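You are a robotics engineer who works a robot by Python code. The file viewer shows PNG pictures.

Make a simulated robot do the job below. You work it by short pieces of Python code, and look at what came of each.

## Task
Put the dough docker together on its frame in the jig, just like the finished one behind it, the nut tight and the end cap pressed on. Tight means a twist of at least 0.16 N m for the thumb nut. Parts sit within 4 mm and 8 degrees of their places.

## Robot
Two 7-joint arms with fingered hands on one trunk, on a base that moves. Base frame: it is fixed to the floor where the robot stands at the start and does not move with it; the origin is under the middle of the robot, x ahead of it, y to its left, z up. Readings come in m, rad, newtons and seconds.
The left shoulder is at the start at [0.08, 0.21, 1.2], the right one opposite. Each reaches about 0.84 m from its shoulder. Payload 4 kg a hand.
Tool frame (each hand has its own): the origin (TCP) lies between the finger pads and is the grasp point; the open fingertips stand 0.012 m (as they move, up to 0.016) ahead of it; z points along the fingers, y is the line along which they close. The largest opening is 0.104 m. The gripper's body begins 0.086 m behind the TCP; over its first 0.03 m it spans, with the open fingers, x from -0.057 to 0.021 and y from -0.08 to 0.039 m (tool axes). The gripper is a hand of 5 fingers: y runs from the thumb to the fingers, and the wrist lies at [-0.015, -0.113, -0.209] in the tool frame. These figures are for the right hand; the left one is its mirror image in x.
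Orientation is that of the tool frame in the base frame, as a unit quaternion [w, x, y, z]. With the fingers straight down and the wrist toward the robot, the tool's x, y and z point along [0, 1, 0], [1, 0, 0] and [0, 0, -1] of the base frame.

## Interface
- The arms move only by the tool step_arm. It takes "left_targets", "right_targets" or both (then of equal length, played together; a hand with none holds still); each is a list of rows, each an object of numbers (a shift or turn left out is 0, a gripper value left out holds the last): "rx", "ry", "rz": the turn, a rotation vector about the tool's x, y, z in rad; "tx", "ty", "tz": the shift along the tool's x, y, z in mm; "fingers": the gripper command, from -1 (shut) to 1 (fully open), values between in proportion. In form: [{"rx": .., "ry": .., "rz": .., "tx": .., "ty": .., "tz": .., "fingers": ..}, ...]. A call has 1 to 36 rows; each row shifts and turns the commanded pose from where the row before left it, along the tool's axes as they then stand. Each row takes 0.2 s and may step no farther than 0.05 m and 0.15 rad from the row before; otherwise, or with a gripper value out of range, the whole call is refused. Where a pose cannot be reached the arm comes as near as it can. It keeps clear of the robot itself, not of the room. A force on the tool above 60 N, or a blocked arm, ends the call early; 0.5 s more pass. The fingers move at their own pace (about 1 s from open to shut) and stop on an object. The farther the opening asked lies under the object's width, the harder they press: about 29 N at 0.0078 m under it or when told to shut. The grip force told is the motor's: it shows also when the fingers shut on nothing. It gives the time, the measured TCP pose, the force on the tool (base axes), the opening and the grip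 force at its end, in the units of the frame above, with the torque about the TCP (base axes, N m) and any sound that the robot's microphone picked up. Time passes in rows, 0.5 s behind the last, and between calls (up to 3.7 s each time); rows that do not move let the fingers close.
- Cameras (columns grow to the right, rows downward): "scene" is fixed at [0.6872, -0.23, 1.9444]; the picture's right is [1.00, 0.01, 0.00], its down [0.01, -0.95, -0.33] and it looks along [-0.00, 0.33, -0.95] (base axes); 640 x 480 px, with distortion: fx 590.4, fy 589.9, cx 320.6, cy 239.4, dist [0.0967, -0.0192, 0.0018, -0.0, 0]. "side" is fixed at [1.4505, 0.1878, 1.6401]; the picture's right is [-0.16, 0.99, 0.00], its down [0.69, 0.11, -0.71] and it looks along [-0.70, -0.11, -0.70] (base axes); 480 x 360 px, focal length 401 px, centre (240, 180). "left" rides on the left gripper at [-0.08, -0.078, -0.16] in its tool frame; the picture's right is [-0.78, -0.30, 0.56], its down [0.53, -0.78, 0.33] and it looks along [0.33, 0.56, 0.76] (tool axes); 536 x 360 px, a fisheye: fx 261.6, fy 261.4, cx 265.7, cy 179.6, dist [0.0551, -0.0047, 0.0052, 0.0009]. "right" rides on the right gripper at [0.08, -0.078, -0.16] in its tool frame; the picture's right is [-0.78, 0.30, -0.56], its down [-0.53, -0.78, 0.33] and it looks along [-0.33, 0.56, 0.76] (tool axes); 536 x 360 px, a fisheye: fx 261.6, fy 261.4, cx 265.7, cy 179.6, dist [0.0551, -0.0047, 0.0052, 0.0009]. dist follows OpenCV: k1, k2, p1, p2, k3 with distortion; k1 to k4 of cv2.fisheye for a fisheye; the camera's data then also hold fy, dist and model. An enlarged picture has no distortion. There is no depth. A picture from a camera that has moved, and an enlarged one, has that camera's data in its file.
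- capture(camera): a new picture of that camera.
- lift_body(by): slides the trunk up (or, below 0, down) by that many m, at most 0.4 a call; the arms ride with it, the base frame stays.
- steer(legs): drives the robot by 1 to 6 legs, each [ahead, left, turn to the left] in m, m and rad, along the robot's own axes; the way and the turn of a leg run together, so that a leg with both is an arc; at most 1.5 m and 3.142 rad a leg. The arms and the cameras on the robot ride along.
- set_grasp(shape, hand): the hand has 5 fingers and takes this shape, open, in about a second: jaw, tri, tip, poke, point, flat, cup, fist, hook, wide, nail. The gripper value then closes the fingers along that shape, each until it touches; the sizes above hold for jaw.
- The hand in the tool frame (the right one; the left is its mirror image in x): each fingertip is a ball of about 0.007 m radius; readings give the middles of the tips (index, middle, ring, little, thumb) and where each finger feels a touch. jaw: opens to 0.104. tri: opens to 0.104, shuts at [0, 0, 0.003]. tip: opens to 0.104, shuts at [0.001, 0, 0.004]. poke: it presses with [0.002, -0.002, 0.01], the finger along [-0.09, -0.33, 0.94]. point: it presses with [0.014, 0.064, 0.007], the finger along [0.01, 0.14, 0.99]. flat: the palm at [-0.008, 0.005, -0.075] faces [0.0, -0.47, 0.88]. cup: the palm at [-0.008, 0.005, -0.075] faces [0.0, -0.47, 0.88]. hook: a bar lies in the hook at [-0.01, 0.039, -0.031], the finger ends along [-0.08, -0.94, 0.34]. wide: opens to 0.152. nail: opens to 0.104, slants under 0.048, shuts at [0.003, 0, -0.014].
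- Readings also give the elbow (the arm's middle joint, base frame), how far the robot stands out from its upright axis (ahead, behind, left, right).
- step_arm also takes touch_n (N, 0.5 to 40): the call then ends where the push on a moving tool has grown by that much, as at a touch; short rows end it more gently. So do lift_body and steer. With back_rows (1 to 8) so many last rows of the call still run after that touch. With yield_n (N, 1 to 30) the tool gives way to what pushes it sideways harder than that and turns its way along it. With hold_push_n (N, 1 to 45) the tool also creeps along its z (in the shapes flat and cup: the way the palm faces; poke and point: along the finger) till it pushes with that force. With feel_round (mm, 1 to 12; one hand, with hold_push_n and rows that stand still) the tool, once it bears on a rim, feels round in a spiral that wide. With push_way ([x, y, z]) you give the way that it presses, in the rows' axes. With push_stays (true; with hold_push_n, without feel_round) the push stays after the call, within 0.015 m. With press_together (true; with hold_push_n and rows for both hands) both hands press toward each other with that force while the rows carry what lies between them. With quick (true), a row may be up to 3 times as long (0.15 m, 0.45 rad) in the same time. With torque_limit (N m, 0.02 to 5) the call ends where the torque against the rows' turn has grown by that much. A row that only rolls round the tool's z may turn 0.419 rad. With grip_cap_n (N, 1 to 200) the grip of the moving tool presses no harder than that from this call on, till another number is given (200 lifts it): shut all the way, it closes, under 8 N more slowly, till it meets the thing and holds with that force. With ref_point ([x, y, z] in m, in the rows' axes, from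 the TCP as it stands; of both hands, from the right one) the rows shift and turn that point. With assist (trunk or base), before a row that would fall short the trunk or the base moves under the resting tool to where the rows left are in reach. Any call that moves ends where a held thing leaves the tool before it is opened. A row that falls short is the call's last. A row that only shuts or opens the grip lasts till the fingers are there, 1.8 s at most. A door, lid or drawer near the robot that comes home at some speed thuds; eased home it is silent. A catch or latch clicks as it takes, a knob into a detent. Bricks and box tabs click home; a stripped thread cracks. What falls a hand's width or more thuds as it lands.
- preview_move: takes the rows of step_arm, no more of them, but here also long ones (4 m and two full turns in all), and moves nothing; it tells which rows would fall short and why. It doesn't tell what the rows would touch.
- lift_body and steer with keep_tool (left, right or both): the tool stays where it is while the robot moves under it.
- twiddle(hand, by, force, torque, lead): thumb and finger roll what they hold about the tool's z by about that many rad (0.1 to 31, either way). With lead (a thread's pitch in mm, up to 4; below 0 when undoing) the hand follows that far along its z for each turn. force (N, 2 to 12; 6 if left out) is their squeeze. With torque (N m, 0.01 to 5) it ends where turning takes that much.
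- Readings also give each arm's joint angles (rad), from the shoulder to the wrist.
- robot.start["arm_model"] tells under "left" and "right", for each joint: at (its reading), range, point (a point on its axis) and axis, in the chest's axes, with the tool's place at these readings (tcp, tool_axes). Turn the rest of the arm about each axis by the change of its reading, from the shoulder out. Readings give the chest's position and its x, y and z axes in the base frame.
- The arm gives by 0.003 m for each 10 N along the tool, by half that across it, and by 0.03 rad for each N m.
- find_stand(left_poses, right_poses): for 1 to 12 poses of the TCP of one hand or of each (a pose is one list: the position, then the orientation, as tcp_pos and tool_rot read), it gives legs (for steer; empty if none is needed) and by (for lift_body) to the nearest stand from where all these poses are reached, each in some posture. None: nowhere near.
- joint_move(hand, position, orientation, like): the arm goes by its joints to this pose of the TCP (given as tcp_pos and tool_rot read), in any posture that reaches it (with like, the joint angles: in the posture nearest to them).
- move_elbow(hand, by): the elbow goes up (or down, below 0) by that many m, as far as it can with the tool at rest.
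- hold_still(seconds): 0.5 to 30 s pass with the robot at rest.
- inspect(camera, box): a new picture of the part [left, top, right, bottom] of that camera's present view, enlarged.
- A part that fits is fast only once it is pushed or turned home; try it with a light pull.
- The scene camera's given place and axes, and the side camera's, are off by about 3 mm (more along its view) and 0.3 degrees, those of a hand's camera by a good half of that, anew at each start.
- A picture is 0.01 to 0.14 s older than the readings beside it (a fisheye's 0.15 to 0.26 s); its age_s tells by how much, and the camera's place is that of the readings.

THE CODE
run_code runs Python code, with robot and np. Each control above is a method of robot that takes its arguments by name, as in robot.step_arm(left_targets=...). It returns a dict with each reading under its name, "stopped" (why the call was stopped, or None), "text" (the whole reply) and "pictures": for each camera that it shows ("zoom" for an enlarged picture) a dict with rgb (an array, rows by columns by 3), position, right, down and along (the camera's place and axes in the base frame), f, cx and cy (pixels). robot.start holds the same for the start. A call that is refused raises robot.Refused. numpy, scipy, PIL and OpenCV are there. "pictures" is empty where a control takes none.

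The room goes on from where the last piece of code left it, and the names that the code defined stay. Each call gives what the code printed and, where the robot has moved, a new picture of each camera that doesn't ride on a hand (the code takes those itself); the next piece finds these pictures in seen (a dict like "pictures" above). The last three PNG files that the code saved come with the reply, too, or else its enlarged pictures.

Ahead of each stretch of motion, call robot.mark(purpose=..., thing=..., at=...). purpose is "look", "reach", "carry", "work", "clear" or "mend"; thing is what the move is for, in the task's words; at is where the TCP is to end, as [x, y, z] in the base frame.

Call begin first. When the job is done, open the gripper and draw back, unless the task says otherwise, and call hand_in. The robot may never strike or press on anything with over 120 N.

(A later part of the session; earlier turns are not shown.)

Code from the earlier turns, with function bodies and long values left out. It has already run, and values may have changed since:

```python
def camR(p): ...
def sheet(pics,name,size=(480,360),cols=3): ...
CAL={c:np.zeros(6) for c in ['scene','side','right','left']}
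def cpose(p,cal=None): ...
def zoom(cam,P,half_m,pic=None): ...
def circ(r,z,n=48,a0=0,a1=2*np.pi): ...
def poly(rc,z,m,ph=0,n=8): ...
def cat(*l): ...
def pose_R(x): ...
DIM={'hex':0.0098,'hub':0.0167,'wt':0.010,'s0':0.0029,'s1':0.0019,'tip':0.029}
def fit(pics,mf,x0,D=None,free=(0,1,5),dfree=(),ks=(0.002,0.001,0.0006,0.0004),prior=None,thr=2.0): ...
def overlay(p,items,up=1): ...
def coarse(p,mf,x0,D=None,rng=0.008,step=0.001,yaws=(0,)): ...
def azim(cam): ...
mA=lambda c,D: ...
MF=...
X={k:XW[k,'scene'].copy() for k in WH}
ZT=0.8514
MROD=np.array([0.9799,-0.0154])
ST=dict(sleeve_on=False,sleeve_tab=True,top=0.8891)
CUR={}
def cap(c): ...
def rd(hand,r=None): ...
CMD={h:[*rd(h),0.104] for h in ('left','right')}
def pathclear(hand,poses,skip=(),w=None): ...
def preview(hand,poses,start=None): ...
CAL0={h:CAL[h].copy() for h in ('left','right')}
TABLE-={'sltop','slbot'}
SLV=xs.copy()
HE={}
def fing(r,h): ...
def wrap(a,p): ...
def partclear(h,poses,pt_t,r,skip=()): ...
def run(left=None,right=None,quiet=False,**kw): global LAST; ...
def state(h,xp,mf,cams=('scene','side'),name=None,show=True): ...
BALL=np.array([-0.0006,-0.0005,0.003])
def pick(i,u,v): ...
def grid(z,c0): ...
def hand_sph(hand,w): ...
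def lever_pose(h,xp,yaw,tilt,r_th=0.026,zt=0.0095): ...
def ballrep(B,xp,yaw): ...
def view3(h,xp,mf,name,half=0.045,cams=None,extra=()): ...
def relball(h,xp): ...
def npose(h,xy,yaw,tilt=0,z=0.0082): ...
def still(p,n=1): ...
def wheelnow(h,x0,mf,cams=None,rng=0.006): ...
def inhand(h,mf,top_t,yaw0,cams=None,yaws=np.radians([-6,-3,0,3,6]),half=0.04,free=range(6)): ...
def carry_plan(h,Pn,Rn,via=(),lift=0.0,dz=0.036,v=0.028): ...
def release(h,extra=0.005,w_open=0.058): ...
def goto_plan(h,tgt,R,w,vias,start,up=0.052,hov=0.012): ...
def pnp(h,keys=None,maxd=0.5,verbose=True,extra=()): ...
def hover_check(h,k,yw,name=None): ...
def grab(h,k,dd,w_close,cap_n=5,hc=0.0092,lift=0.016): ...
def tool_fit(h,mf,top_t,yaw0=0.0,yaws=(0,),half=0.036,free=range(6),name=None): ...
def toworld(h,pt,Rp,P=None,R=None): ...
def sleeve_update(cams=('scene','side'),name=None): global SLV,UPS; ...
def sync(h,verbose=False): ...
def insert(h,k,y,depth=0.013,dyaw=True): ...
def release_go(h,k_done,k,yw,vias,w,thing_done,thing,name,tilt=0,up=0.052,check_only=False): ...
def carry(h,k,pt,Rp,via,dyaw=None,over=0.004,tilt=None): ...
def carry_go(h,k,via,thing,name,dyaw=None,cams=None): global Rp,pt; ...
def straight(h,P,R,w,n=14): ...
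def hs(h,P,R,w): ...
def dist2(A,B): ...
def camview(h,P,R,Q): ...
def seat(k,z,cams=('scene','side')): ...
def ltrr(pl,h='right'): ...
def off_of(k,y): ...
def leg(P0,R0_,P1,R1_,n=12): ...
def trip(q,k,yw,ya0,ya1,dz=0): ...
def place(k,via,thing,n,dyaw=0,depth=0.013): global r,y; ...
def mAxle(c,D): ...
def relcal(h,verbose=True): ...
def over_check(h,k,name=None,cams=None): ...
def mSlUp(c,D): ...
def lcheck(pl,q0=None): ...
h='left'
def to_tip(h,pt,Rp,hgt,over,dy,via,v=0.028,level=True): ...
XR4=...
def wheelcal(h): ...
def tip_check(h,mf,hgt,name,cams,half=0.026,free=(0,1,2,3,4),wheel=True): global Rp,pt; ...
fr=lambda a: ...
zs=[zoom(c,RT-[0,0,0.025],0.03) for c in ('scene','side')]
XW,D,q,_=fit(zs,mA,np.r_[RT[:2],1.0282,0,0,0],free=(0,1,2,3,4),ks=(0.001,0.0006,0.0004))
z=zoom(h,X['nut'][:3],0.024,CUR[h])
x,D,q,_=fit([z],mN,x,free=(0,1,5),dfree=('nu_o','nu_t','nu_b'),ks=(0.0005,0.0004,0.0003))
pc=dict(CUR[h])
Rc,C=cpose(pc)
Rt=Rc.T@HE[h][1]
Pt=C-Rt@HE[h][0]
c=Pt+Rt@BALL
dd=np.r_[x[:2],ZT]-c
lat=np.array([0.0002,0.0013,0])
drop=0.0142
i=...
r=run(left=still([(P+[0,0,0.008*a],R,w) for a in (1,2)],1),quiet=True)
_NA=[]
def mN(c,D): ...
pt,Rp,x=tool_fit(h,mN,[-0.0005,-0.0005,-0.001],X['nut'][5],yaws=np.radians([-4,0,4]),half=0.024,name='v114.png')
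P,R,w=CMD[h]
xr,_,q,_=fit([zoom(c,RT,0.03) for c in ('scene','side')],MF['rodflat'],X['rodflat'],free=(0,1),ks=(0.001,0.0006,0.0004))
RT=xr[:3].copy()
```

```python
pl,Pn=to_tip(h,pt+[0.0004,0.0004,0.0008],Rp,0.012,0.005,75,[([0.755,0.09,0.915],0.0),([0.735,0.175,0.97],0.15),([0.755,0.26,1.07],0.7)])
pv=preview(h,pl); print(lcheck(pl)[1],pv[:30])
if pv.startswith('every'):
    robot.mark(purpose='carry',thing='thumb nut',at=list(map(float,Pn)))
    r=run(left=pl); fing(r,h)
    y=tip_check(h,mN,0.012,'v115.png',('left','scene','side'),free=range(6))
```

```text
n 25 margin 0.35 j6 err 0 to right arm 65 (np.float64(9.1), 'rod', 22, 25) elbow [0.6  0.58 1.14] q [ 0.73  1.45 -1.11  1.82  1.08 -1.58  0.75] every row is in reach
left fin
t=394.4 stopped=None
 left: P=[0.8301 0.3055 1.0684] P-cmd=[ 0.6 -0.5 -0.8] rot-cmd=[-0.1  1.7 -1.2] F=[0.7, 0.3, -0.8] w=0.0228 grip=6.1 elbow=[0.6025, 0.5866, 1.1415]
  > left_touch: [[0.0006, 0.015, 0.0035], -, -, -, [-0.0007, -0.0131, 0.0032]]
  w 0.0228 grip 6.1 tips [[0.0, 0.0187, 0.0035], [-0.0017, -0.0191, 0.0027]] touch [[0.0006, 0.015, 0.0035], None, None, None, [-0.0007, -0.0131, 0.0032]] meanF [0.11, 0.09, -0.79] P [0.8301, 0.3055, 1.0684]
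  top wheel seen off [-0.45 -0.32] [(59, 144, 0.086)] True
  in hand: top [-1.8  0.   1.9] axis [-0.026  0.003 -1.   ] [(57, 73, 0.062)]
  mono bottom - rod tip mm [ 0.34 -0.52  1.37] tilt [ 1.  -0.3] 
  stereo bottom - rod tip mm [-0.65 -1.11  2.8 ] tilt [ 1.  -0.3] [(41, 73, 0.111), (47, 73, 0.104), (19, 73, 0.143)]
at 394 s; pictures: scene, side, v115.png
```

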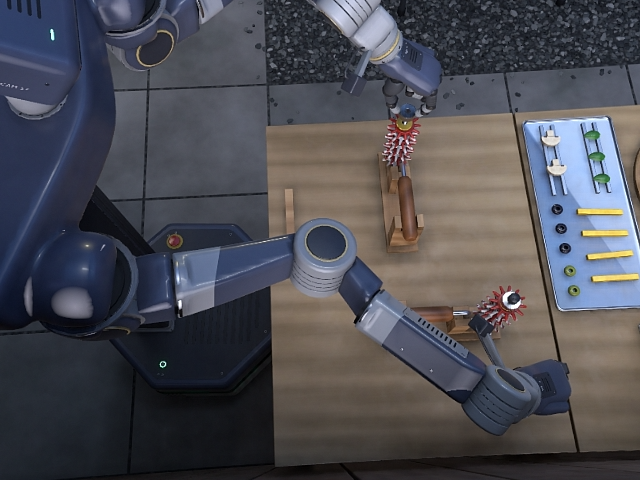

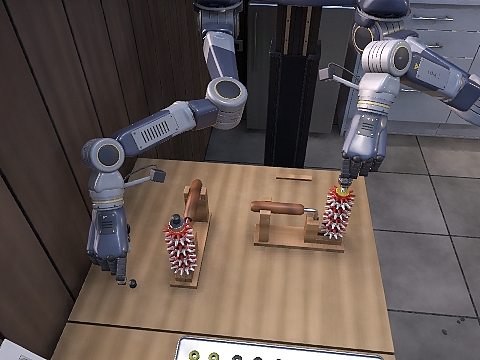

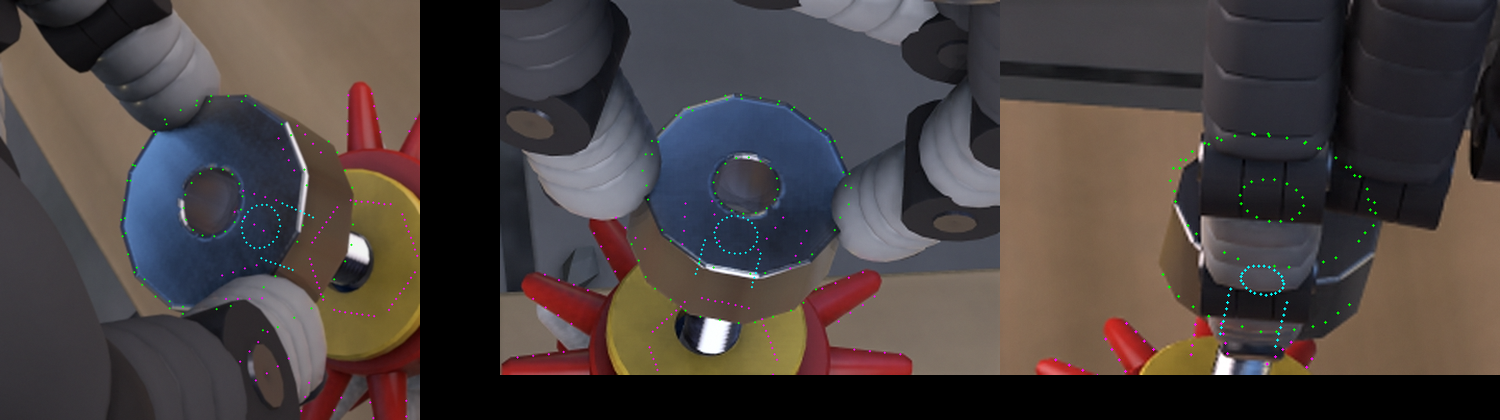

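```python
zs=[zoom(c,y[:3]-[0,0,0.005],0.024) for c in ('scene','side')]+[zoom('left',y[:3]-[0,0,0.005],0.024,CUR['left'])]
a0,_,q,_=fit(zs[:1],mN,y,free=(0,1,5),ks=(0.0006,0.0004,0.0003)); print(q,np.round((a0[:3]+pose_R(a0)@[0,0,-0.012]-RT)*1000,2),np.degrees(a0[5]))
u=a0[:3]-cpose(zs[0])[1]; u/=np.linalg.norm(u); res=[]
for s in np.arange(-1,4.1,0.5):
    a=a0+np.r_[u*s*1e-3,0,0,0]; a,_,q,_=fit(zs[:2],mN,a,free=(0,1,2),ks=(0.0004,0.0003))
    _,_,q3,_=fit(zs[2:],mN,a,free=(5,),ks=(0.0004,))
    res.append((q[0][0]+q[1][0]*2,a)); print(s,np.round((a[:3]+pose_R(a)@[0,0,-0.012]-RT)*1000,2),q,q3)
ya=max(res,key=lambda t:t[0])[1]
sheet([overlay(z,[(mN,ya,DIM),(mAxle,SLV,DIM)]) for z in zs],'v116.png',size=(540,460),cols=3)
```

```text
[(54, 73, 0.077)] [-0.71 -1.18  2.8 ] 92.71562685991196
-1.0 [-0.83 -1.64  3.57] [(53, 73, 0.077), (12, 73, 0.167)] [(30, 73, 0.154)]
-0.5 [-0.68 -1.24  2.84] [(50, 73, 0.068), (21, 73, 0.104)] [(40, 73, 0.119)]
0.0 [-0.66 -1.2   2.79] [(51, 73, 0.063), (19, 73, 0.15)] [(39, 73, 0.115)]
0.5 [-0.64 -1.07  2.59] [(52, 73, 0.069), (17, 73, 0.17)] [(32, 73, 0.15)]
1.0 [-0.55 -0.72  2.03] [(54, 73, 0.069), (19, 73, 0.101)] [(34, 73, 0.129)]
1.5 [-0.44 -0.35  1.41] [(51, 73, 0.062), (26, 73, 0.112)] [(31, 73, 0.147)]
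2.0 [-0.44 -0.27  1.28] [(53, 73, 0.066), (22, 73, 0.142)] [(32, 73, 0.113)]
2.5 [-0.31  0.08  0.67] [(50, 73, 0.058), (25, 73, 0.135)] [(19, 73, 0.19)]
3.0 [-0.3   0.23  0.49] [(52, 73, 0.067), (22, 73, 0.133)] [(22, 73, 0.185)]
3.5 [-0.15  0.72 -0.35] [(50, 73, 0.072), (17, 73, 0.15)] [(23, 73, 0.149)]
4.0 [-0.15  0.73 -0.36] [(52, 73, 0.062), (15, 73, 0.117)] [(22, 73, 0.156)]
at 394 s; pictures: v116.png
```

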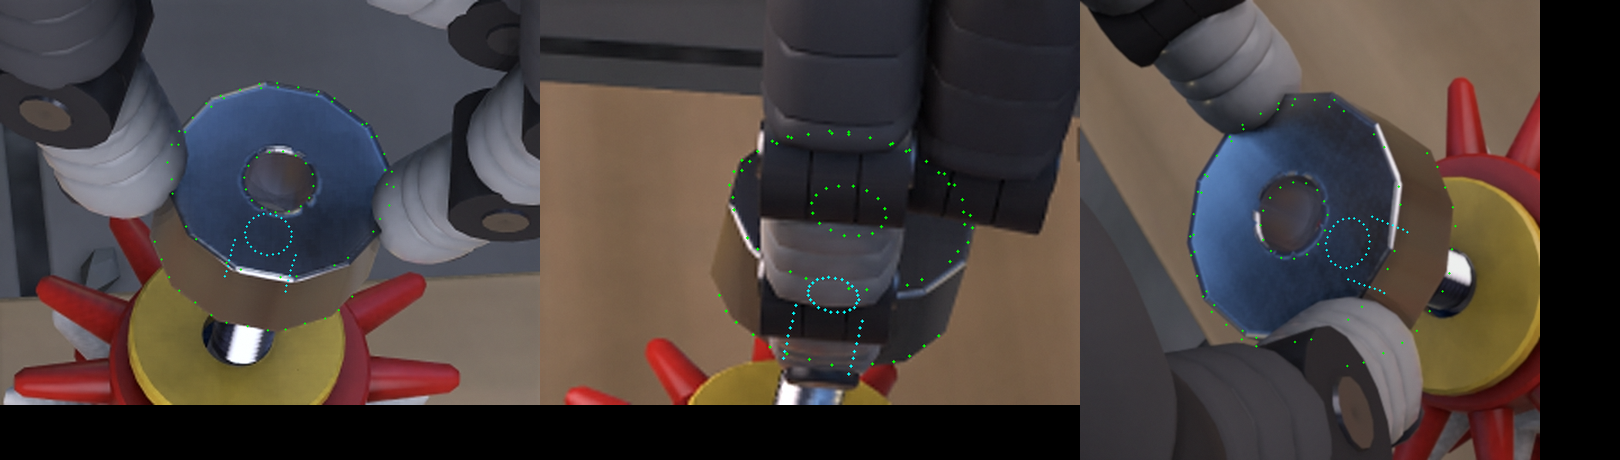

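```python
sync(h,True); P,R,w=CMD[h]; Pn=P+[0.0003,0.0004,0]; z0=rd(h)[0][2]
robot.mark(purpose='work',thing='thumb nut',at=[float(Pn[0]),float(Pn[1]),1.042])
r=run(left=[(Pn,R,w)]*5,hold_push_n=3,quiet=True); fing(r,h); print(r['left_ft_force'],'sank',round((z0-rd(h)[0][2])*1000,1)); print(r['text'][:400])
pt=np.array([-0.0018,0,0.001])
y=tip_check(h,mN,0.012,'v117.png',('left','scene','side'),free=range(6))
```

```text
sync left meas-cmd [ 0.5 -0.7 -0.7] [-0.1  1.3 -0.3]
  w 0.0229 grip 6.2 tips [[0.0, 0.0187, 0.0035], [-0.001, -0.019, 0.0035]] touch [[-0.0001, 0.0146, 0.0046], None, None, None, [-0.0007, -0.0137, 0.0026]] meanF [-0.06, 0.0, -0.85] P [0.8296, 0.3068, 1.062]
[0.4, -0.4, 0.4] sank 6.4
time: 395.9
left_tcp_pos: [0.8296, 0.3068, 1.062]
left_tool_rot: [0.002, 0.771, 0.637, -0.002]
left_ft_force: [0.4, -0.4, 0.4]
left_mean force: [-0.06, 0.0, -0.85]
left_ft_torque: [-0.03, 0.0, -0.03]
left_width: 0.0229
left_grip_force: 6.2
left_shape: tip
left_fingertips: [[0.0, 0.0187, 0.0035], [0.0088, -0.0022, -0.0591], [0.0254, -0.0046, -0.0657], [0.037, -0.0049, -0.0695], [-0.001, -0.019, 0.0
  top wheel seen off [0.65 1.22] [(27, 144, 0.176)] False
  in hand: top [-1.5 -0.3  1.6] axis [-0.022  0.013 -1.   ] [(51, 73, 0.038)]
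  mono bottom - rod tip mm [-5.12 -1.71 -5.98] tilt [0.8 0.5] 
  stereo bottom - rod tip mm [-4.87 -1.56 -6.37] tilt [0.8 0.5] [(50, 73, 0.06), (9, 73, 0.176), (12, 73, 0.182)]
at 396 s; pictures: scene, side, v117.png
```

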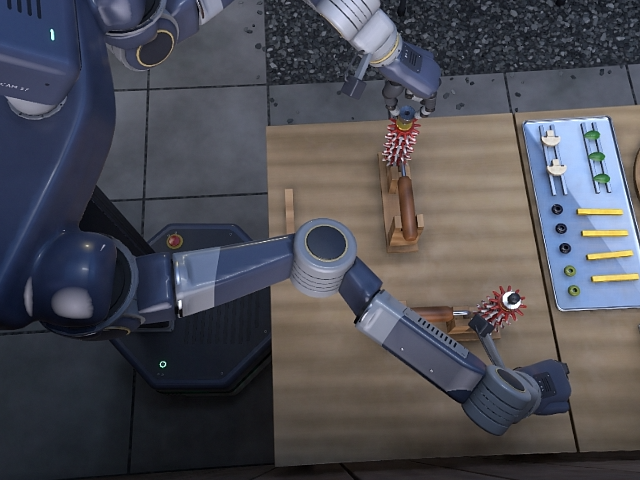

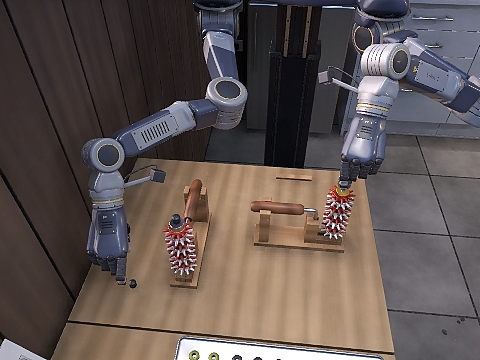

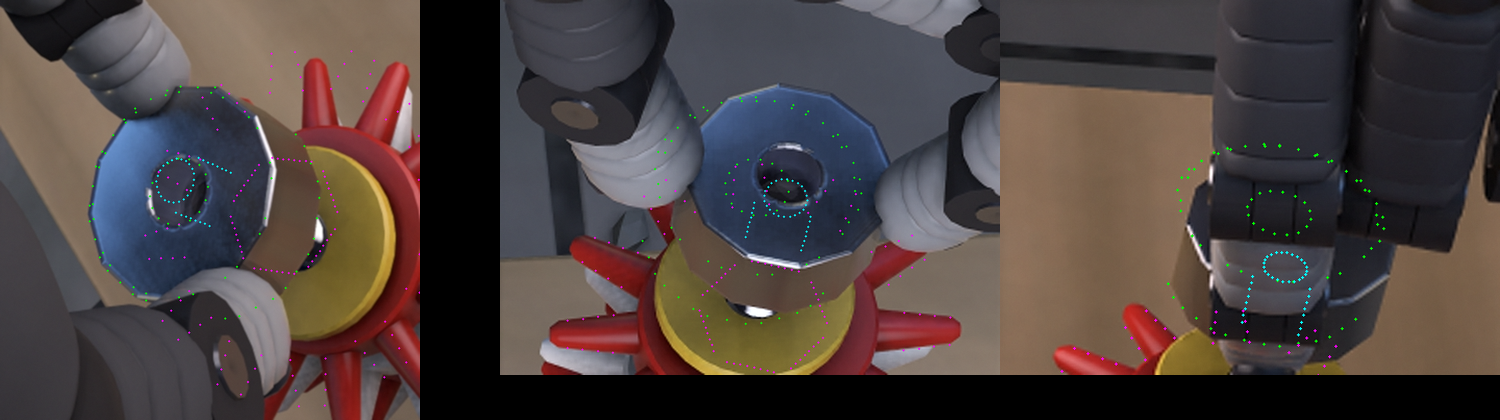

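```python
for i in range(3):
    r=run(left=[tuple(CMD[h])]*4,hold_push_n=3,quiet=True); print(i,r['left_ft_force'],r['left_mean force'],'sank',round((z0-rd(h)[0][2])*1000,1),r['stopped'])
    if r['stopped'] or r['left_ft_force'][2]>1.8: break
fing(r,h)
def nutpose(z0_,name=None,yaw=None):
    cap('scene'); cap('side'); cap('left'); CAL['left']=CAL0['left'].copy()
    c0=np.r_[RT[:2],z0_]; zs=[zoom('scene',c0-[0,0,0.004],0.026),zoom('left',c0-[0,0,0.004],0.026,CUR['left']),zoom('side',c0-[0,0,0.004],0.026)]; best=None
    for dz in np.arange(-0.003,0.0031,0.001):
        for yw in (np.radians(np.arange(0,30,6)) if yaw is None else (yaw,)):
            a,_,q,_=fit(zs[:1],mN,np.r_[c0+[0,0,dz],0,0,yw],free=(0,1,2,5),ks=(0.0006,0.0004),prior=lambda v:(v[:2]-RT[:2])*1000*0.6)
            sc=q[0][0]-3*np.linalg.norm(a[:2]-RT[:2])*1000
            if best is None or sc>best[0]: best=(sc,a,q)
    _,a,q=best; print('  nut top z',round(a[2],4),'over final',round((a[2]-1.040)*1000,1),'off',np.round((a[:2]-RT[:2])*1000,1),'yaw',round(np.degrees(a[5])%30,1),q)
    if name: sheet([overlay(z,[(mN,a,DIM)]) for z in zs],name,size=(500,420),cols=3)
    return a
a=nutpose(rd(h)[0][2]-0.001,'v118.png')
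```

```text
0 [-0.3, -0.6, -1.7] [-0.03, 0.0, -0.23] sank 11.4 None
1 [-0.3, -0.4, -1.3] [0.38, -0.11, -0.66] sank 15.4 None
2 [-0.2, -0.5, 1.6] [-0.11, 0.09, -0.45] sank 19.9 None
  w 0.0229 grip 6.2 tips [[0.0, 0.0187, 0.0035], [-0.001, -0.019, 0.0035]] touch [[0.0007, 0.0135, 0.004], None, None, None, [0.0004, -0.0139, 0.0028]] meanF [-0.11, 0.09, -0.45] P [0.8307, 0.3071, 1.0485]
  nut top z 1.0461 over final 6.1 off [-0.  0.] yaw 4.1 [(46, 73, 0.095)]
at 399 s; pictures: scene, side, v118.png
```

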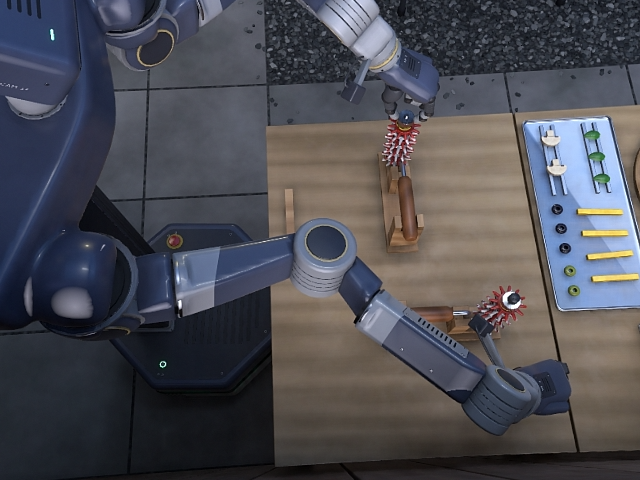

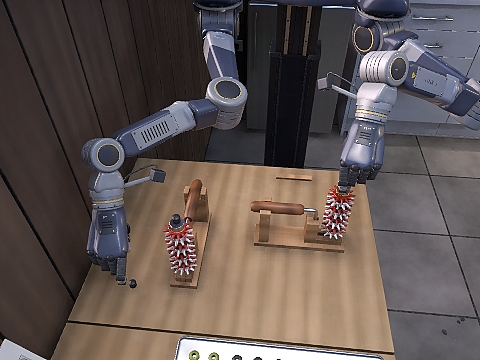

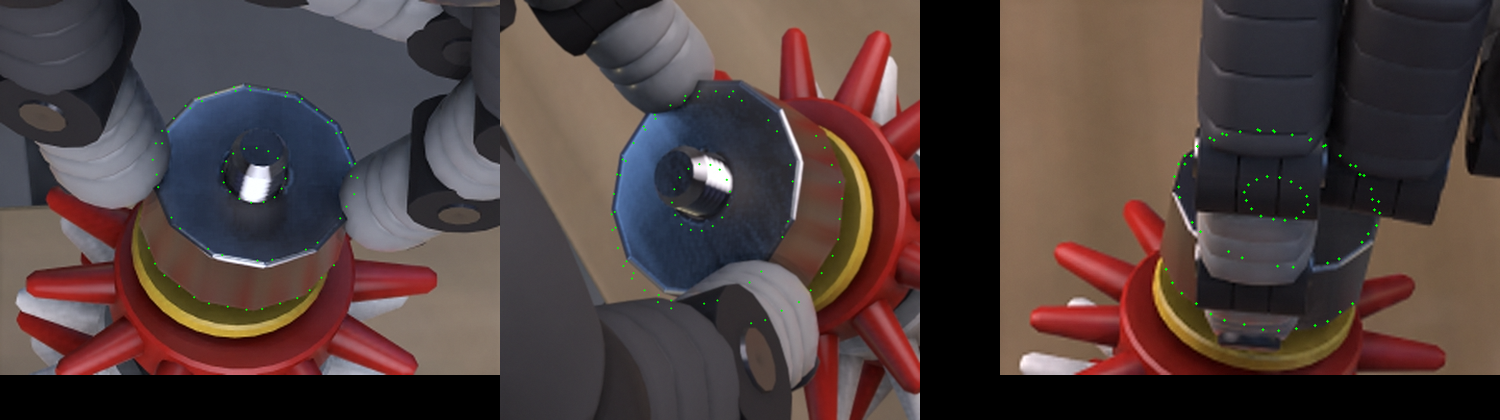

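```python
for i in range(2):
    r=run(left=[tuple(CMD[h])]*(4 if i==0 else 3),hold_push_n=3,quiet=True); print(i,r['left_ft_force'],r['left_mean force'],r['left_ft_torque'],'sank',round((z0-rd(h)[0][2])*1000,1),r['stopped'])
    if r['stopped'] or r['left_ft_force'][2]>1.8: break
fing(r,h); print(r['text'][-600:])
a=nutpose(rd(h)[0][2]-0.001,'v119.png')
```

```text
0 [0.1, -0.1, 2.2] [0.03, 0.58, 2.18] [-0.04, -0.03, -0.01] sank 20.3 None
  w 0.0229 grip 6.3 tips [[0.0, 0.0187, 0.0035], [-0.001, -0.019, 0.0035]] touch [[0.0003, 0.0143, 0.0036], None, None, None, [0.0005, -0.0139, 0.0029]] meanF [0.03, 0.58, 2.18] P [0.8307, 0.3068, 1.0481]
hape: nail
right_fingertips: [[0.0007, 0.0358, -0.0073], [-0.0096, -0.0047, -0.0474], [-0.0251, -0.0063, -0.0558], [-0.036, -0.0082, -0.0618], [-0.0003, -0.0371, -0.008]]
right_joint angles: [-0.169, 1.379, 1.365, 0.838, -0.754, -1.208, -1.005]
right_elbow: [0.6803, 0.0256, 1.1233]
left joints allow a turn about the tool's z of: [2.618, -2.269]
trunk travel left (down, up): [-0.562, 0.278]
robot x, y, heading: [0.318, 0.1675, 0.004]
stands out: [0.769, 0.27, 0.496, 0.391]
chest position: [0.3197, 0.1669, 1.1852]
chest axes: [[1.0, 0.0017, -0.003], [-0.0017, 1.0, -0.0004], [0.003, 0.0004, 1.0]]
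  nut top z 1.0459 over final 5.9 off [-0.1  0.1] yaw 3.9 [(49, 73, 0.072)]
at 400 s; pictures: scene, side, v119.png
```

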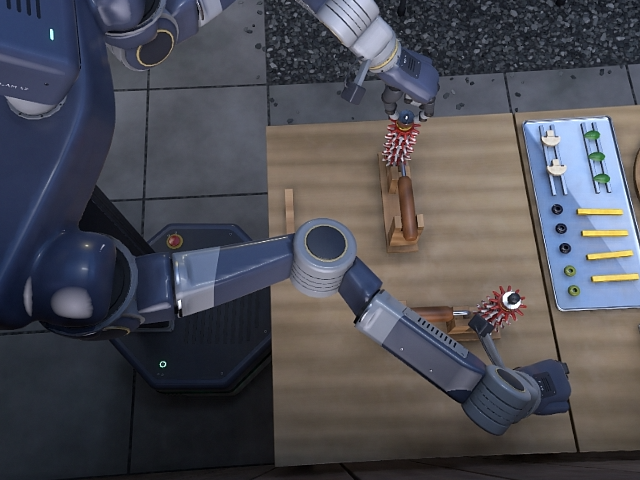

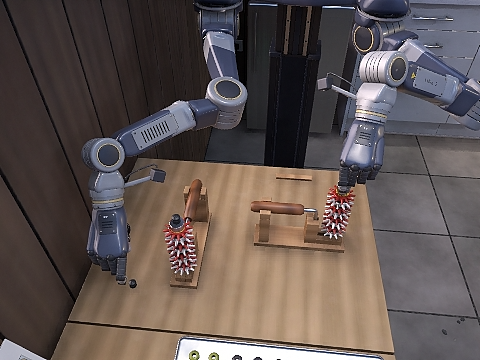

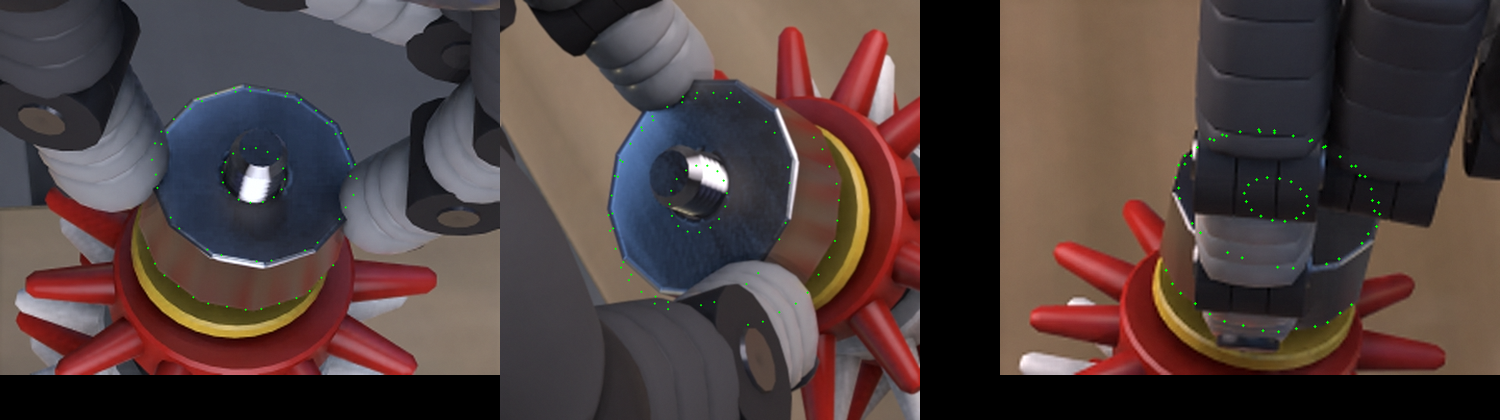

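```python
sync(h,True); P,R,w=CMD[h]; Pm=rd(h)[0]; Pn=np.r_[P[:2],Pm[2]-0.0042]-R[:,0]*0.001
r=run(left=[(P,R,0.034),(Pn,R,0.034)],quiet=True); fing(r,h); print(r['left_ft_force'])
a0=nutpose(1.046,None); zb=rd(h)[0].copy()
LAST=r=robot.twiddle(hand='left',by=6.28,force=6,torque=0.2,lead=1.25); print(r['stopped']); print(r['text'][:900])
a=nutpose(1.0445,'v120.png'); print(np.round((rd(h)[0]-zb)*1000,1))
```

```text
sync left meas-cmd [0.5 0.3 0.9] [-0.1  1.3 -0.3]
  w 0.0329 grip 0.0 tips [[-0.0001, 0.0258, 0.0036], [-0.0001, -0.0238, 0.0026]] touch None meanF None P [0.8304, 0.3052, 1.0432]
[-0.4, 0.9, 0.7]
  nut top z 1.0474 over final 7.4 off [-0.2 -0. ] yaw 17.7 [(45, 73, 0.118)]
None
time: 426.1
left_tcp_pos: [0.8296, 0.3067, 1.0428]
left_tool_rot: [0.003, 0.771, 0.637, -0.002]
left_ft_force: [1.0, 0.1, -0.4]
left_mean force: [-0.03, 0.11, 0.06]
left_ft_torque: [-0.01, 0.01, -0.01]
left_width: 0.0302
left_grip_force: 0.0
left_shape: tip
left_fingertips: [[-0.0013, 0.0227, 0.0052], [0.0079, -0.0033, -0.0515], [0.0245, -0.006, -0.0578], [0.0363, -0.0068, -0.0646], [0.0007, -0.0257, 0.0026]]
left_joint angles: [0.738, 1.388, -1.157, 1.845, 1.023, -1.55, 0.756]
left_elbow: [0.5988, 0.5876, 1.1229]
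right_tcp_pos: [1.0197, -0.1248, 0.926]
right_tool_rot: [0.001, 0.608, 0.794, 0.001]
right_ft_force: [-0.3, 0.7, 0.6]
right_mean force: [-0.08, -0.08, -0.11]
right_ft_torque: [0.01, -0.02, 0.01]
right_width: 0.0577
right_grip_force: 0.0
right_shape: nail
right_fingertips: [[0.0007, 0.0358, -0.0073], [-0.0096, -0.0047, -0.0474], [-0.0251, -0.0063, -0.0558], [-0.036, -0.0082, -0.
  nut top z 1.0462 over final 6.2 off [-0.4 -0. ] yaw 13.7 [(44, 73, 0.096)]
[-0.8  1.5 -0.4]
at 426 s; pictures: scene, side, v120.png
```

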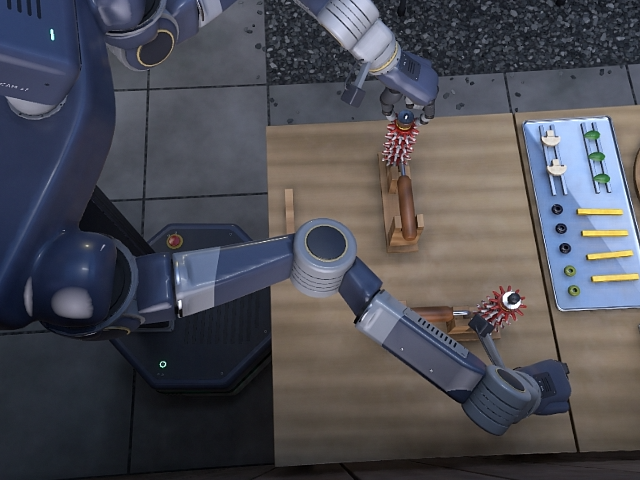

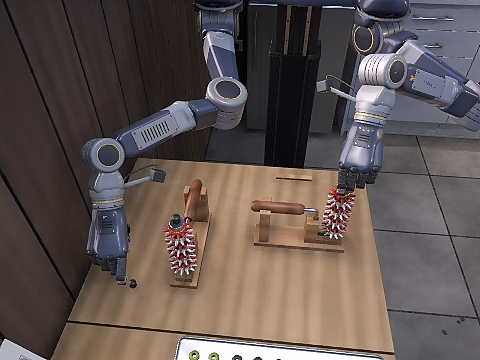

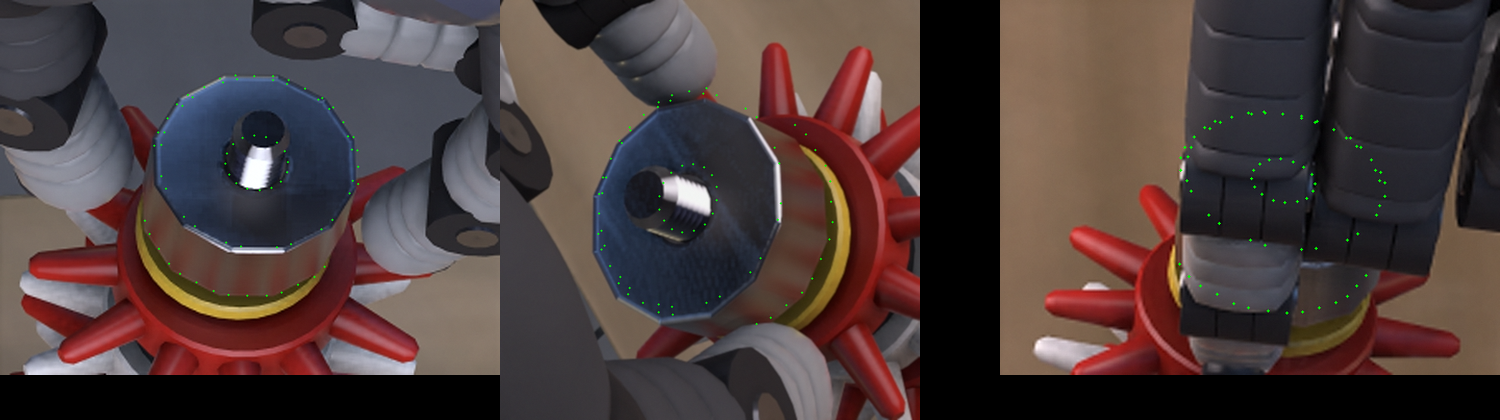

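```python
print([k for k in r.keys()]); print(r['text'][-900:])
def nut3(z0_,name=None):
    cap('scene'); cap('side'); cap('left'); CAL['left']=CAL0['left'].copy()
    zs=[zoom(c,RT-[0,0,0.014],0.026,CUR['left'] if c=='left' else None) for c in ('scene','left','side')]
    xr=coarse(zs[0],MF['rodflat'],X['rodflat'],rng=0.0015,step=0.0002); xr,_,q,_=fit(zs[:1],MF['rodflat'],xr,free=(0,1),ks=(0.0005,0.0003)); print('  rod tip',np.round((xr[:2]-RT[:2])*1000,2),q)
    W0=XW.copy(); W0[:2]+=(xr[:2]-RT[:2])*0.85
    # left camera: line it up on the red wheel seen by the scene camera
    zw=zoom('scene',XR4[:3],0.04); xw,_,q,_=fit([zw],MF['R4'],XR4,free=(0,1,5),ks=(0.001,0.0005,0.0004)); print('  wheel',np.round((xw[:2]-XR4[:2])*1000,2),round(np.degrees(xw[5]),1),q)
    zl=zoom('left',XR4[:3],0.04,CUR['left']); xl=coarse(zl,MF['R4'],xw,rng=0.002,step=0.0002); xl,_,q,_=fit([zl],MF['R4'],xl,free=(0,1),ks=(0.0005,0.0004)); d=xl[:3]-xw[:3]; print('  left sees it off',np.round(d[:2]*1000,2),q)
    CAL['left']=CAL['left']+np.r_[0,0,0,camR(CUR['left'])@(-d)]
    best=None
    for dz in np.arange(-0.003,0.0031,0.001):
        for yw in np.radians(np.arange(0,30,7.5)):
            a,_,q,_=fit(zs[:2],mN,np.r_[xr[:2],z0_+dz,0,0,yw],free=(0,1,2,5),ks=(0.0007,0.0004)); sc=q[0][0]+q[1][0]
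            if best is None or sc>best[0]: best=(sc,a,q)
    a,_,q,_=fit(zs[:2],mN,best[1],free=range(6),ks=(0.0004,0.0003),prior=lambda v:v[3:5]*5)
    print('  nut top z',round(a[2],4),'over final',round((a[2]-1.040)*1000,1),'off rod',np.round((a[:2]-xr[:2])*1000,1),'tilt',np.round(np.degrees(a[3:5]),1),'yaw',round(np.degrees(a[5])%30,1),q)
    if name: sheet([overlay(z,[(mN,a,DIM),(MF['rodflat'],xr,DIM)]) for z in zs],name,size=(540,460),cols=3)
    return a
a=nut3(1.045,'v121.png')
```

```text
['stopped', 'text', 'time', 'left_tcp_pos', 'left_tool_rot', 'left_ft_force', 'left_mean force', 'left_ft_torque', 'left_width', 'left_grip_force', 'left_shape', 'left_fingertips', 'left_joint angles', 'left_elbow', 'right_tcp_pos', 'right_tool_rot', 'right_ft_force', 'right_mean force', 'right_ft_torque', 'right_width', 'right_grip_force', 'right_shape', 'right_fingertips', 'right_joint angles', 'right_elbow', 'trunk travel left (down, up)', 'robot x, y, heading', 'stands out', 'chest position', 'chest axes', 'fingers rolled', 'strokes', 'pictures']
738, 1.388, -1.157, 1.845, 1.023, -1.55, 0.756]
left_elbow: [0.5988, 0.5876, 1.1229]
right_tcp_pos: [1.0197, -0.1248, 0.926]
right_tool_rot: [0.001, 0.608, 0.794, 0.001]
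right_ft_force: [-0.3, 0.7, 0.6]
right_mean force: [-0.08, -0.08, -0.11]
right_ft_torque: [0.01, -0.02, 0.01]
right_width: 0.0577
right_grip_force: 0.0
right_shape: nail
right_fingertips: [[0.0007, 0.0358, -0.0073], [-0.0096, -0.0047, -0.0474], [-0.0251, -0.0063, -0.0558], [-0.036, -0.0082, -0.0618], [-0.0003, -0.0371, -0.008]]
right_joint angles: [-0.169, 1.379, 1.365, 0.84, -0.754, -1.208, -1.005]
right_elbow: [0.6803, 0.0256, 1.1233]
trunk travel left (down, up): [-0.562, 0.278]
robot x, y, heading: [0.318, 0.1675, 0.004]
stands out: [0.769, 0.27, 0.496, 0.391]
chest position: [0.3201, 0.1667, 1.1852]
chest axes: [[1.0, 0.0016, -0.0033], [-0.0016, 1.0, -0.0003], [0.0033, 0.0003, 1.0]]
fingers rolled: 6.248
strokes: 11
  rod tip [-0.47  1.07] [(24, 24, 0.022)]
  wheel [-0.28  0.49] 45.8 [(44, 144, 0.138)]
  left sees it off [-0.28  1.43] [(56, 144, 0.103)]
  nut top z 1.0462 over final 6.2 off rod [-0.3 -1.2] tilt [ 0.1 -0.1] yaw 14.4 [(44, 73, 0.089), (58, 73, 0.052)]
at 426 s; pictures: v121.png
```

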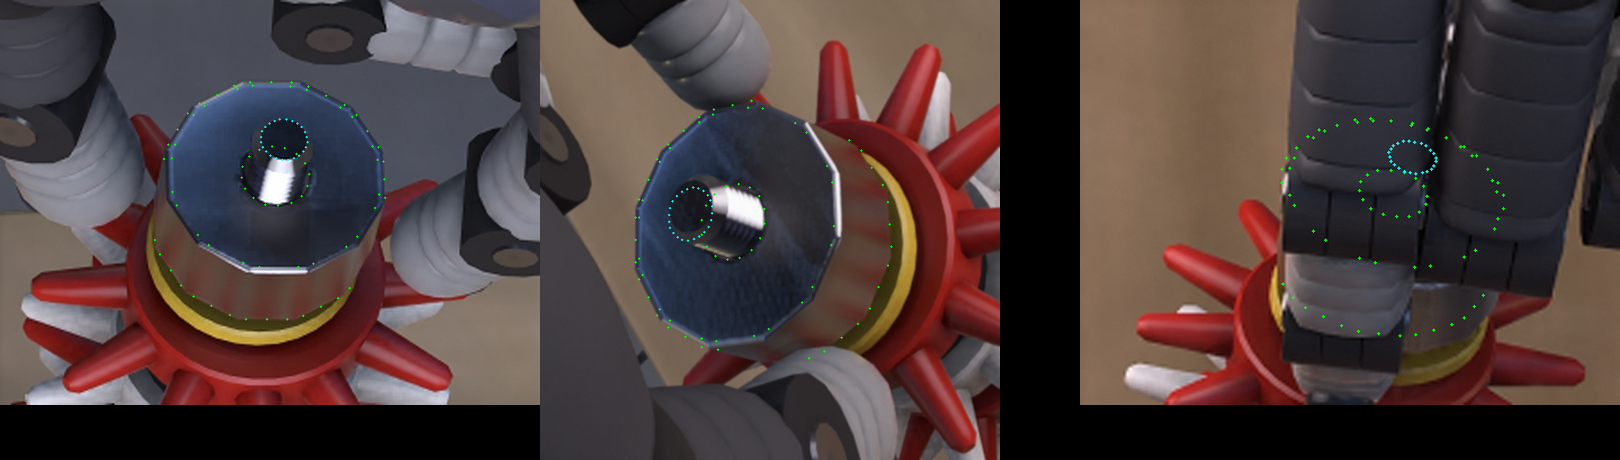

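```python
def protr(name=None,z0_=None):
    """how far the rod's tip stands out of the nut, from one picture each of the scene and the hand camera"""
    cap('scene'); cap('left'); CAL['left']=CAL0['left'].copy(); out=[]; ims=[]
    for c in ('scene','left'):
        z=zoom(c,RT-[0,0,0.014],0.024,CUR['left'] if c=='left' else None)
        xr=coarse(z,MF['rodflat'],X['rodflat'],rng=0.0024,step=0.0002); xr,_,qr,_=fit([z],MF['rodflat'],xr,free=(0,1),ks=(0.0005,0.0003)); best=None
        for zz in np.arange(1.039,1.0481,0.0015):
            for yw in np.radians(np.arange(0,30,7.5)):
                a,_,q,_=fit([z],mN,np.r_[xr[:2],zz,0,0,yw],free=(0,1,2,5),ks=(0.0007,0.0004),prior=lambda v:(v[:2]-xr[:2])*1000*3)
                if best is None or q[0][0]>best[0]: best=(q[0][0],a,q)
        _,a,q=best; print(' ',c,'rod out of nut',round((xr[2]-a[2])*1000,2),'yaw',round(np.degrees(a[5])%30,1),'rod at',np.round((xr[:2]-RT[:2])*1000,1),qr,q); out.append(a); ims.append(overlay(z,[(mN,a,DIM),(MF['rodflat'],xr,DIM)]))
    if name: sheet(ims+[zoom('side',RT-[0,0,0.014],0.03)],name,size=(520,440),cols=3)
    return out
protr()
zb=rd(h)[0].copy()
LAST=r=robot.twiddle(hand='left',by=17,force=6,torque=0.2,lead=1.3); print(r['stopped'],r['fingers rolled'],r['strokes'],r['time'],np.round((rd(h)[0]-zb)*1000,1),r['left_ft_torque'],r['left_width']); print(r['text'][-200:])
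o=protr('v122.png')
```

```text
scene rod out of nut 9.1 yaw 14.1 rod at [-0.4  1.1] [(24, 24, 0.018)] [(49, 73, 0.089)]
  left rod out of nut 8.96 yaw 13.9 rod at [-0.  2.] [(24, 24, 0.034)] [(47, 73, 0.07)]
None 16.982 29 485.7 [ 0.5 -1.2 -3. ] [0.0, -0.01, 0.01] 0.0339
stands out: [0.769, 0.27, 0.496, 0.391]
chest position: [0.3201, 0.1667, 1.1852]
chest axes: [[1.0, 0.0016, -0.0034], [-0.0016, 1.0, -0.0003], [0.0034, 0.0003, 1.0]]
fingers rolled: 16.982
strokes: 29
  scene rod out of nut 11.8 yaw 6.1 rod at [-0.5  1.6] [(24, 24, 0.016)] [(49, 73, 0.094)]
  left rod out of nut 11.87 yaw 24.2 rod at [0.2 1.2] [(24, 24, 0.03)] [(55, 73, 0.097)]
at 486 s; pictures: scene, side, v122.png
```

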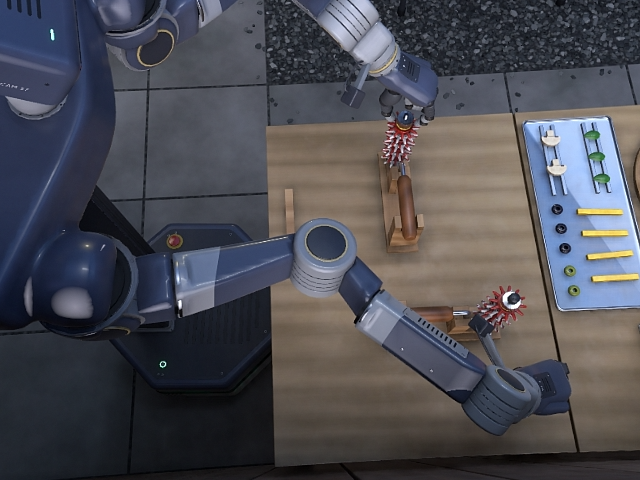

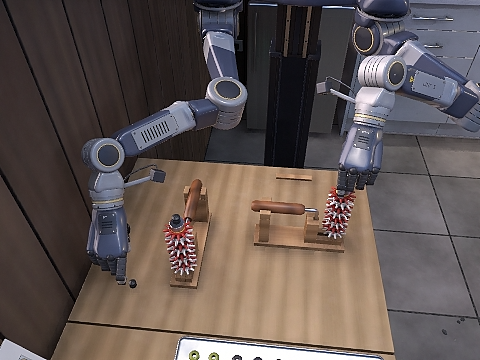

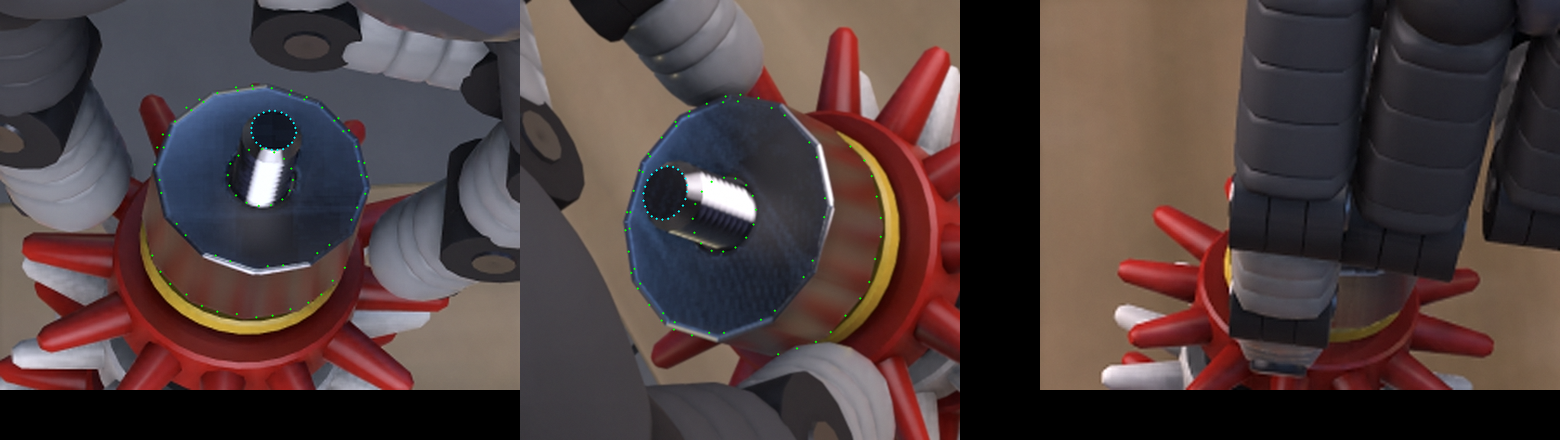

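```python
zb=rd(h)[0].copy()
LAST=r=robot.twiddle(hand='left',by=14,force=6,torque=0.22,lead=1.0); print(r['stopped'],r['fingers rolled'],r['strokes'],r['time'],np.round((rd(h)[0]-zb)*1000,1),r['left_ft_torque'],r['left_width'],r['left_tool_rot']); print(r['text'][:200]); print(r['text'][-400:])
o=protr('v123.png')
```

```text
it turns too hard, or the strokes slip, at about 0.01 N m 13.84 23 571.8 [-0.4 -3.2 -3.5] [-0.02, 0.01, -0.03] 0.0443 [0.006, 0.647, 0.763, -0.005]
time: 571.8
left_tcp_pos: [0.8297, 0.3023, 1.0363]
left_tool_rot: [0.006, 0.647, 0.763, -0.005]
left_ft_force: [-0.5, -0.7, -0.1]
left_ft_torque: [-0.02, 0.01, -0.03]
left_width: 0.0443
left_grip_forc
.21, -1.005]
right_elbow: [0.6833, 0.0232, 1.1221]
trunk travel left (down, up): [-0.559, 0.281]
robot x, y, heading: [0.318, 0.1674, 0.004]
stands out: [0.769, 0.27, 0.479, 0.391]
chest position: [0.3197, 0.1654, 1.1845]
chest axes: [[1.0, 0.0016, -0.0035], [-0.0016, 1.0, 0.0], [0.0035, 0.0, 1.0]]
fingers rolled: 13.84
strokes: 23
stopped: it turns too hard, or the strokes slip, at about 0.01 N m
  scene rod out of nut 12.24 yaw 16.3 rod at [0.1 0.8] [(24, 24, 0.015)] [(49, 73, 0.068)]
  left rod out of nut 12.32 yaw 18.6 rod at [1.4 0. ] [(24, 24, 0.017)] [(51, 73, 0.087)]
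at 572 s; pictures: scene, side, v123.png
```

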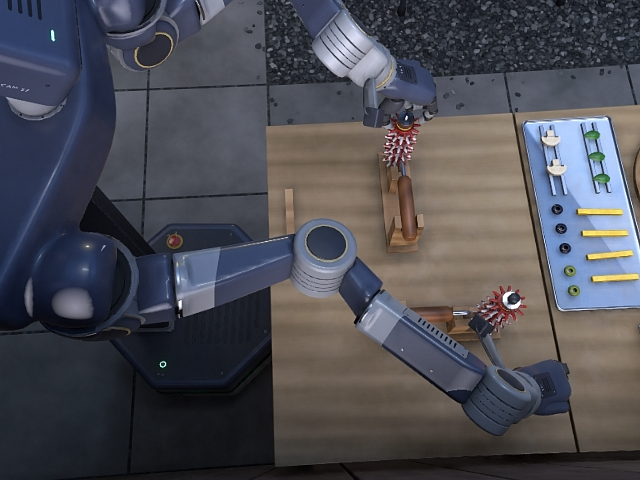

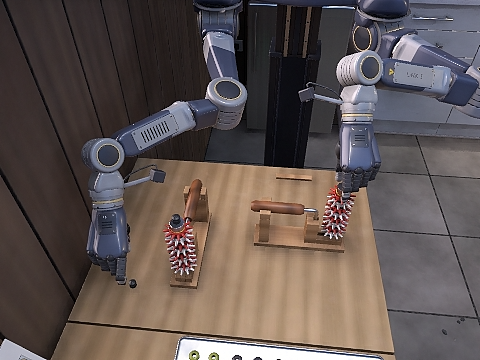

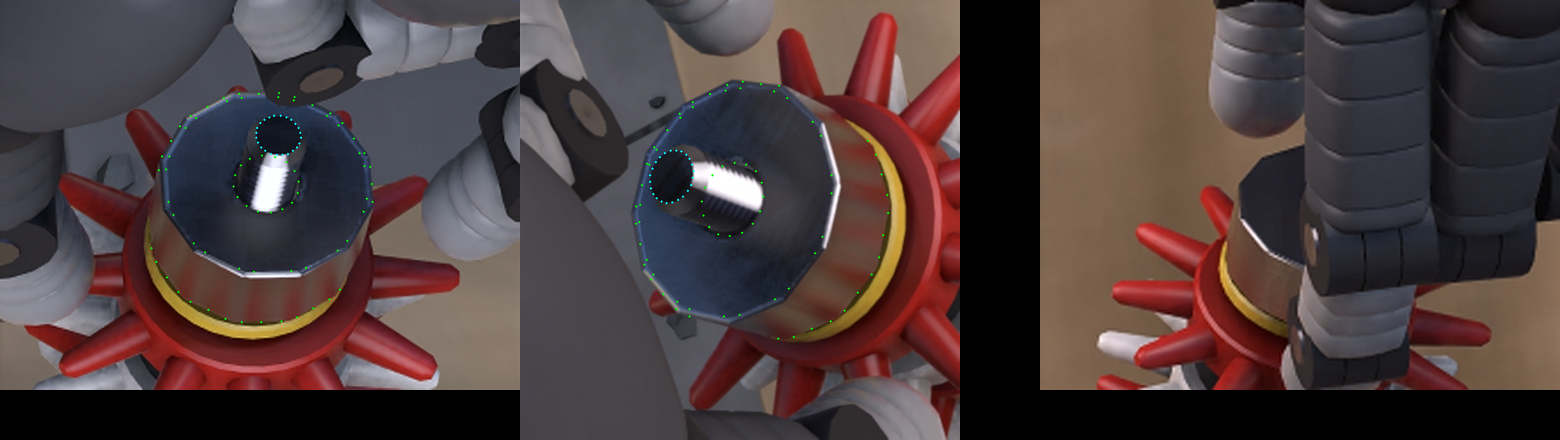

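```python
print(r['text'])
zs=[zoom('side',RT-[0,0,0.024],0.022),zoom('side',np.r_[MROD,1.03],0.022),zoom('scene',RT-[0,0,0.024],0.022),zoom('left',RT-[0,0,0.024],0.022,CUR['left'])]
sheet(zs,'v124.png',size=(700,540),cols=2)
```

```text
time: 571.8
left_tcp_pos: [0.8297, 0.3023, 1.0363]
left_tool_rot: [0.006, 0.647, 0.763, -0.005]
left_ft_force: [-0.5, -0.7, -0.1]
left_ft_torque: [-0.02, 0.01, -0.03]
left_width: 0.0443
left_grip_force: 0.1
left_shape: tip
left_fingertips: [[-0.0004, 0.0288, 0.0041], [0.0078, -0.0033, -0.0469], [0.0253, -0.007, -0.0549], [0.0361, -0.009, -0.0627], [-0.0006, -0.0297, 0.0032]]
left_joint angles: [0.665, 1.536, -1.299, 1.847, 0.981, -1.641, 1.237]
left_elbow: [0.6205, 0.5774, 1.1684]
right_tcp_pos: [1.0198, -0.125, 0.9258]
right_tool_rot: [0.001, 0.608, 0.794, 0.001]
right_ft_force: [0.2, -1.1, -0.2]
right_ft_torque: [-0.01, -0.01, -0.02]
right_width: 0.0577
right_grip_force: 0.1
right_shape: nail
right_fingertips: [[0.0007, 0.0358, -0.0073], [-0.0096, -0.0047, -0.0474], [-0.0245, -0.0076, -0.0553], [-0.036, -0.0082, -0.0618], [-0.0003, -0.0371, -0.008]]
right_joint angles: [-0.171, 1.379, 1.363, 0.84, -0.754, -1.21, -1.005]
right_elbow: [0.6833, 0.0232, 1.1221]
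trunk travel left (down, up): [-0.559, 0.281]
robot x, y, heading: [0.318, 0.1674, 0.004]
stands out: [0.769, 0.27, 0.479, 0.391]
chest position: [0.3197, 0.1654, 1.1845]
chest axes: [[1.0, 0.0016, -0.0035], [-0.0016, 1.0, 0.0], [0.0035, 0.0, 1.0]]
fingers rolled: 13.84
strokes: 23
stopped: it turns too hard, or the strokes slip, at about 0.01 N m
at 572 s; pictures: v124.png
```

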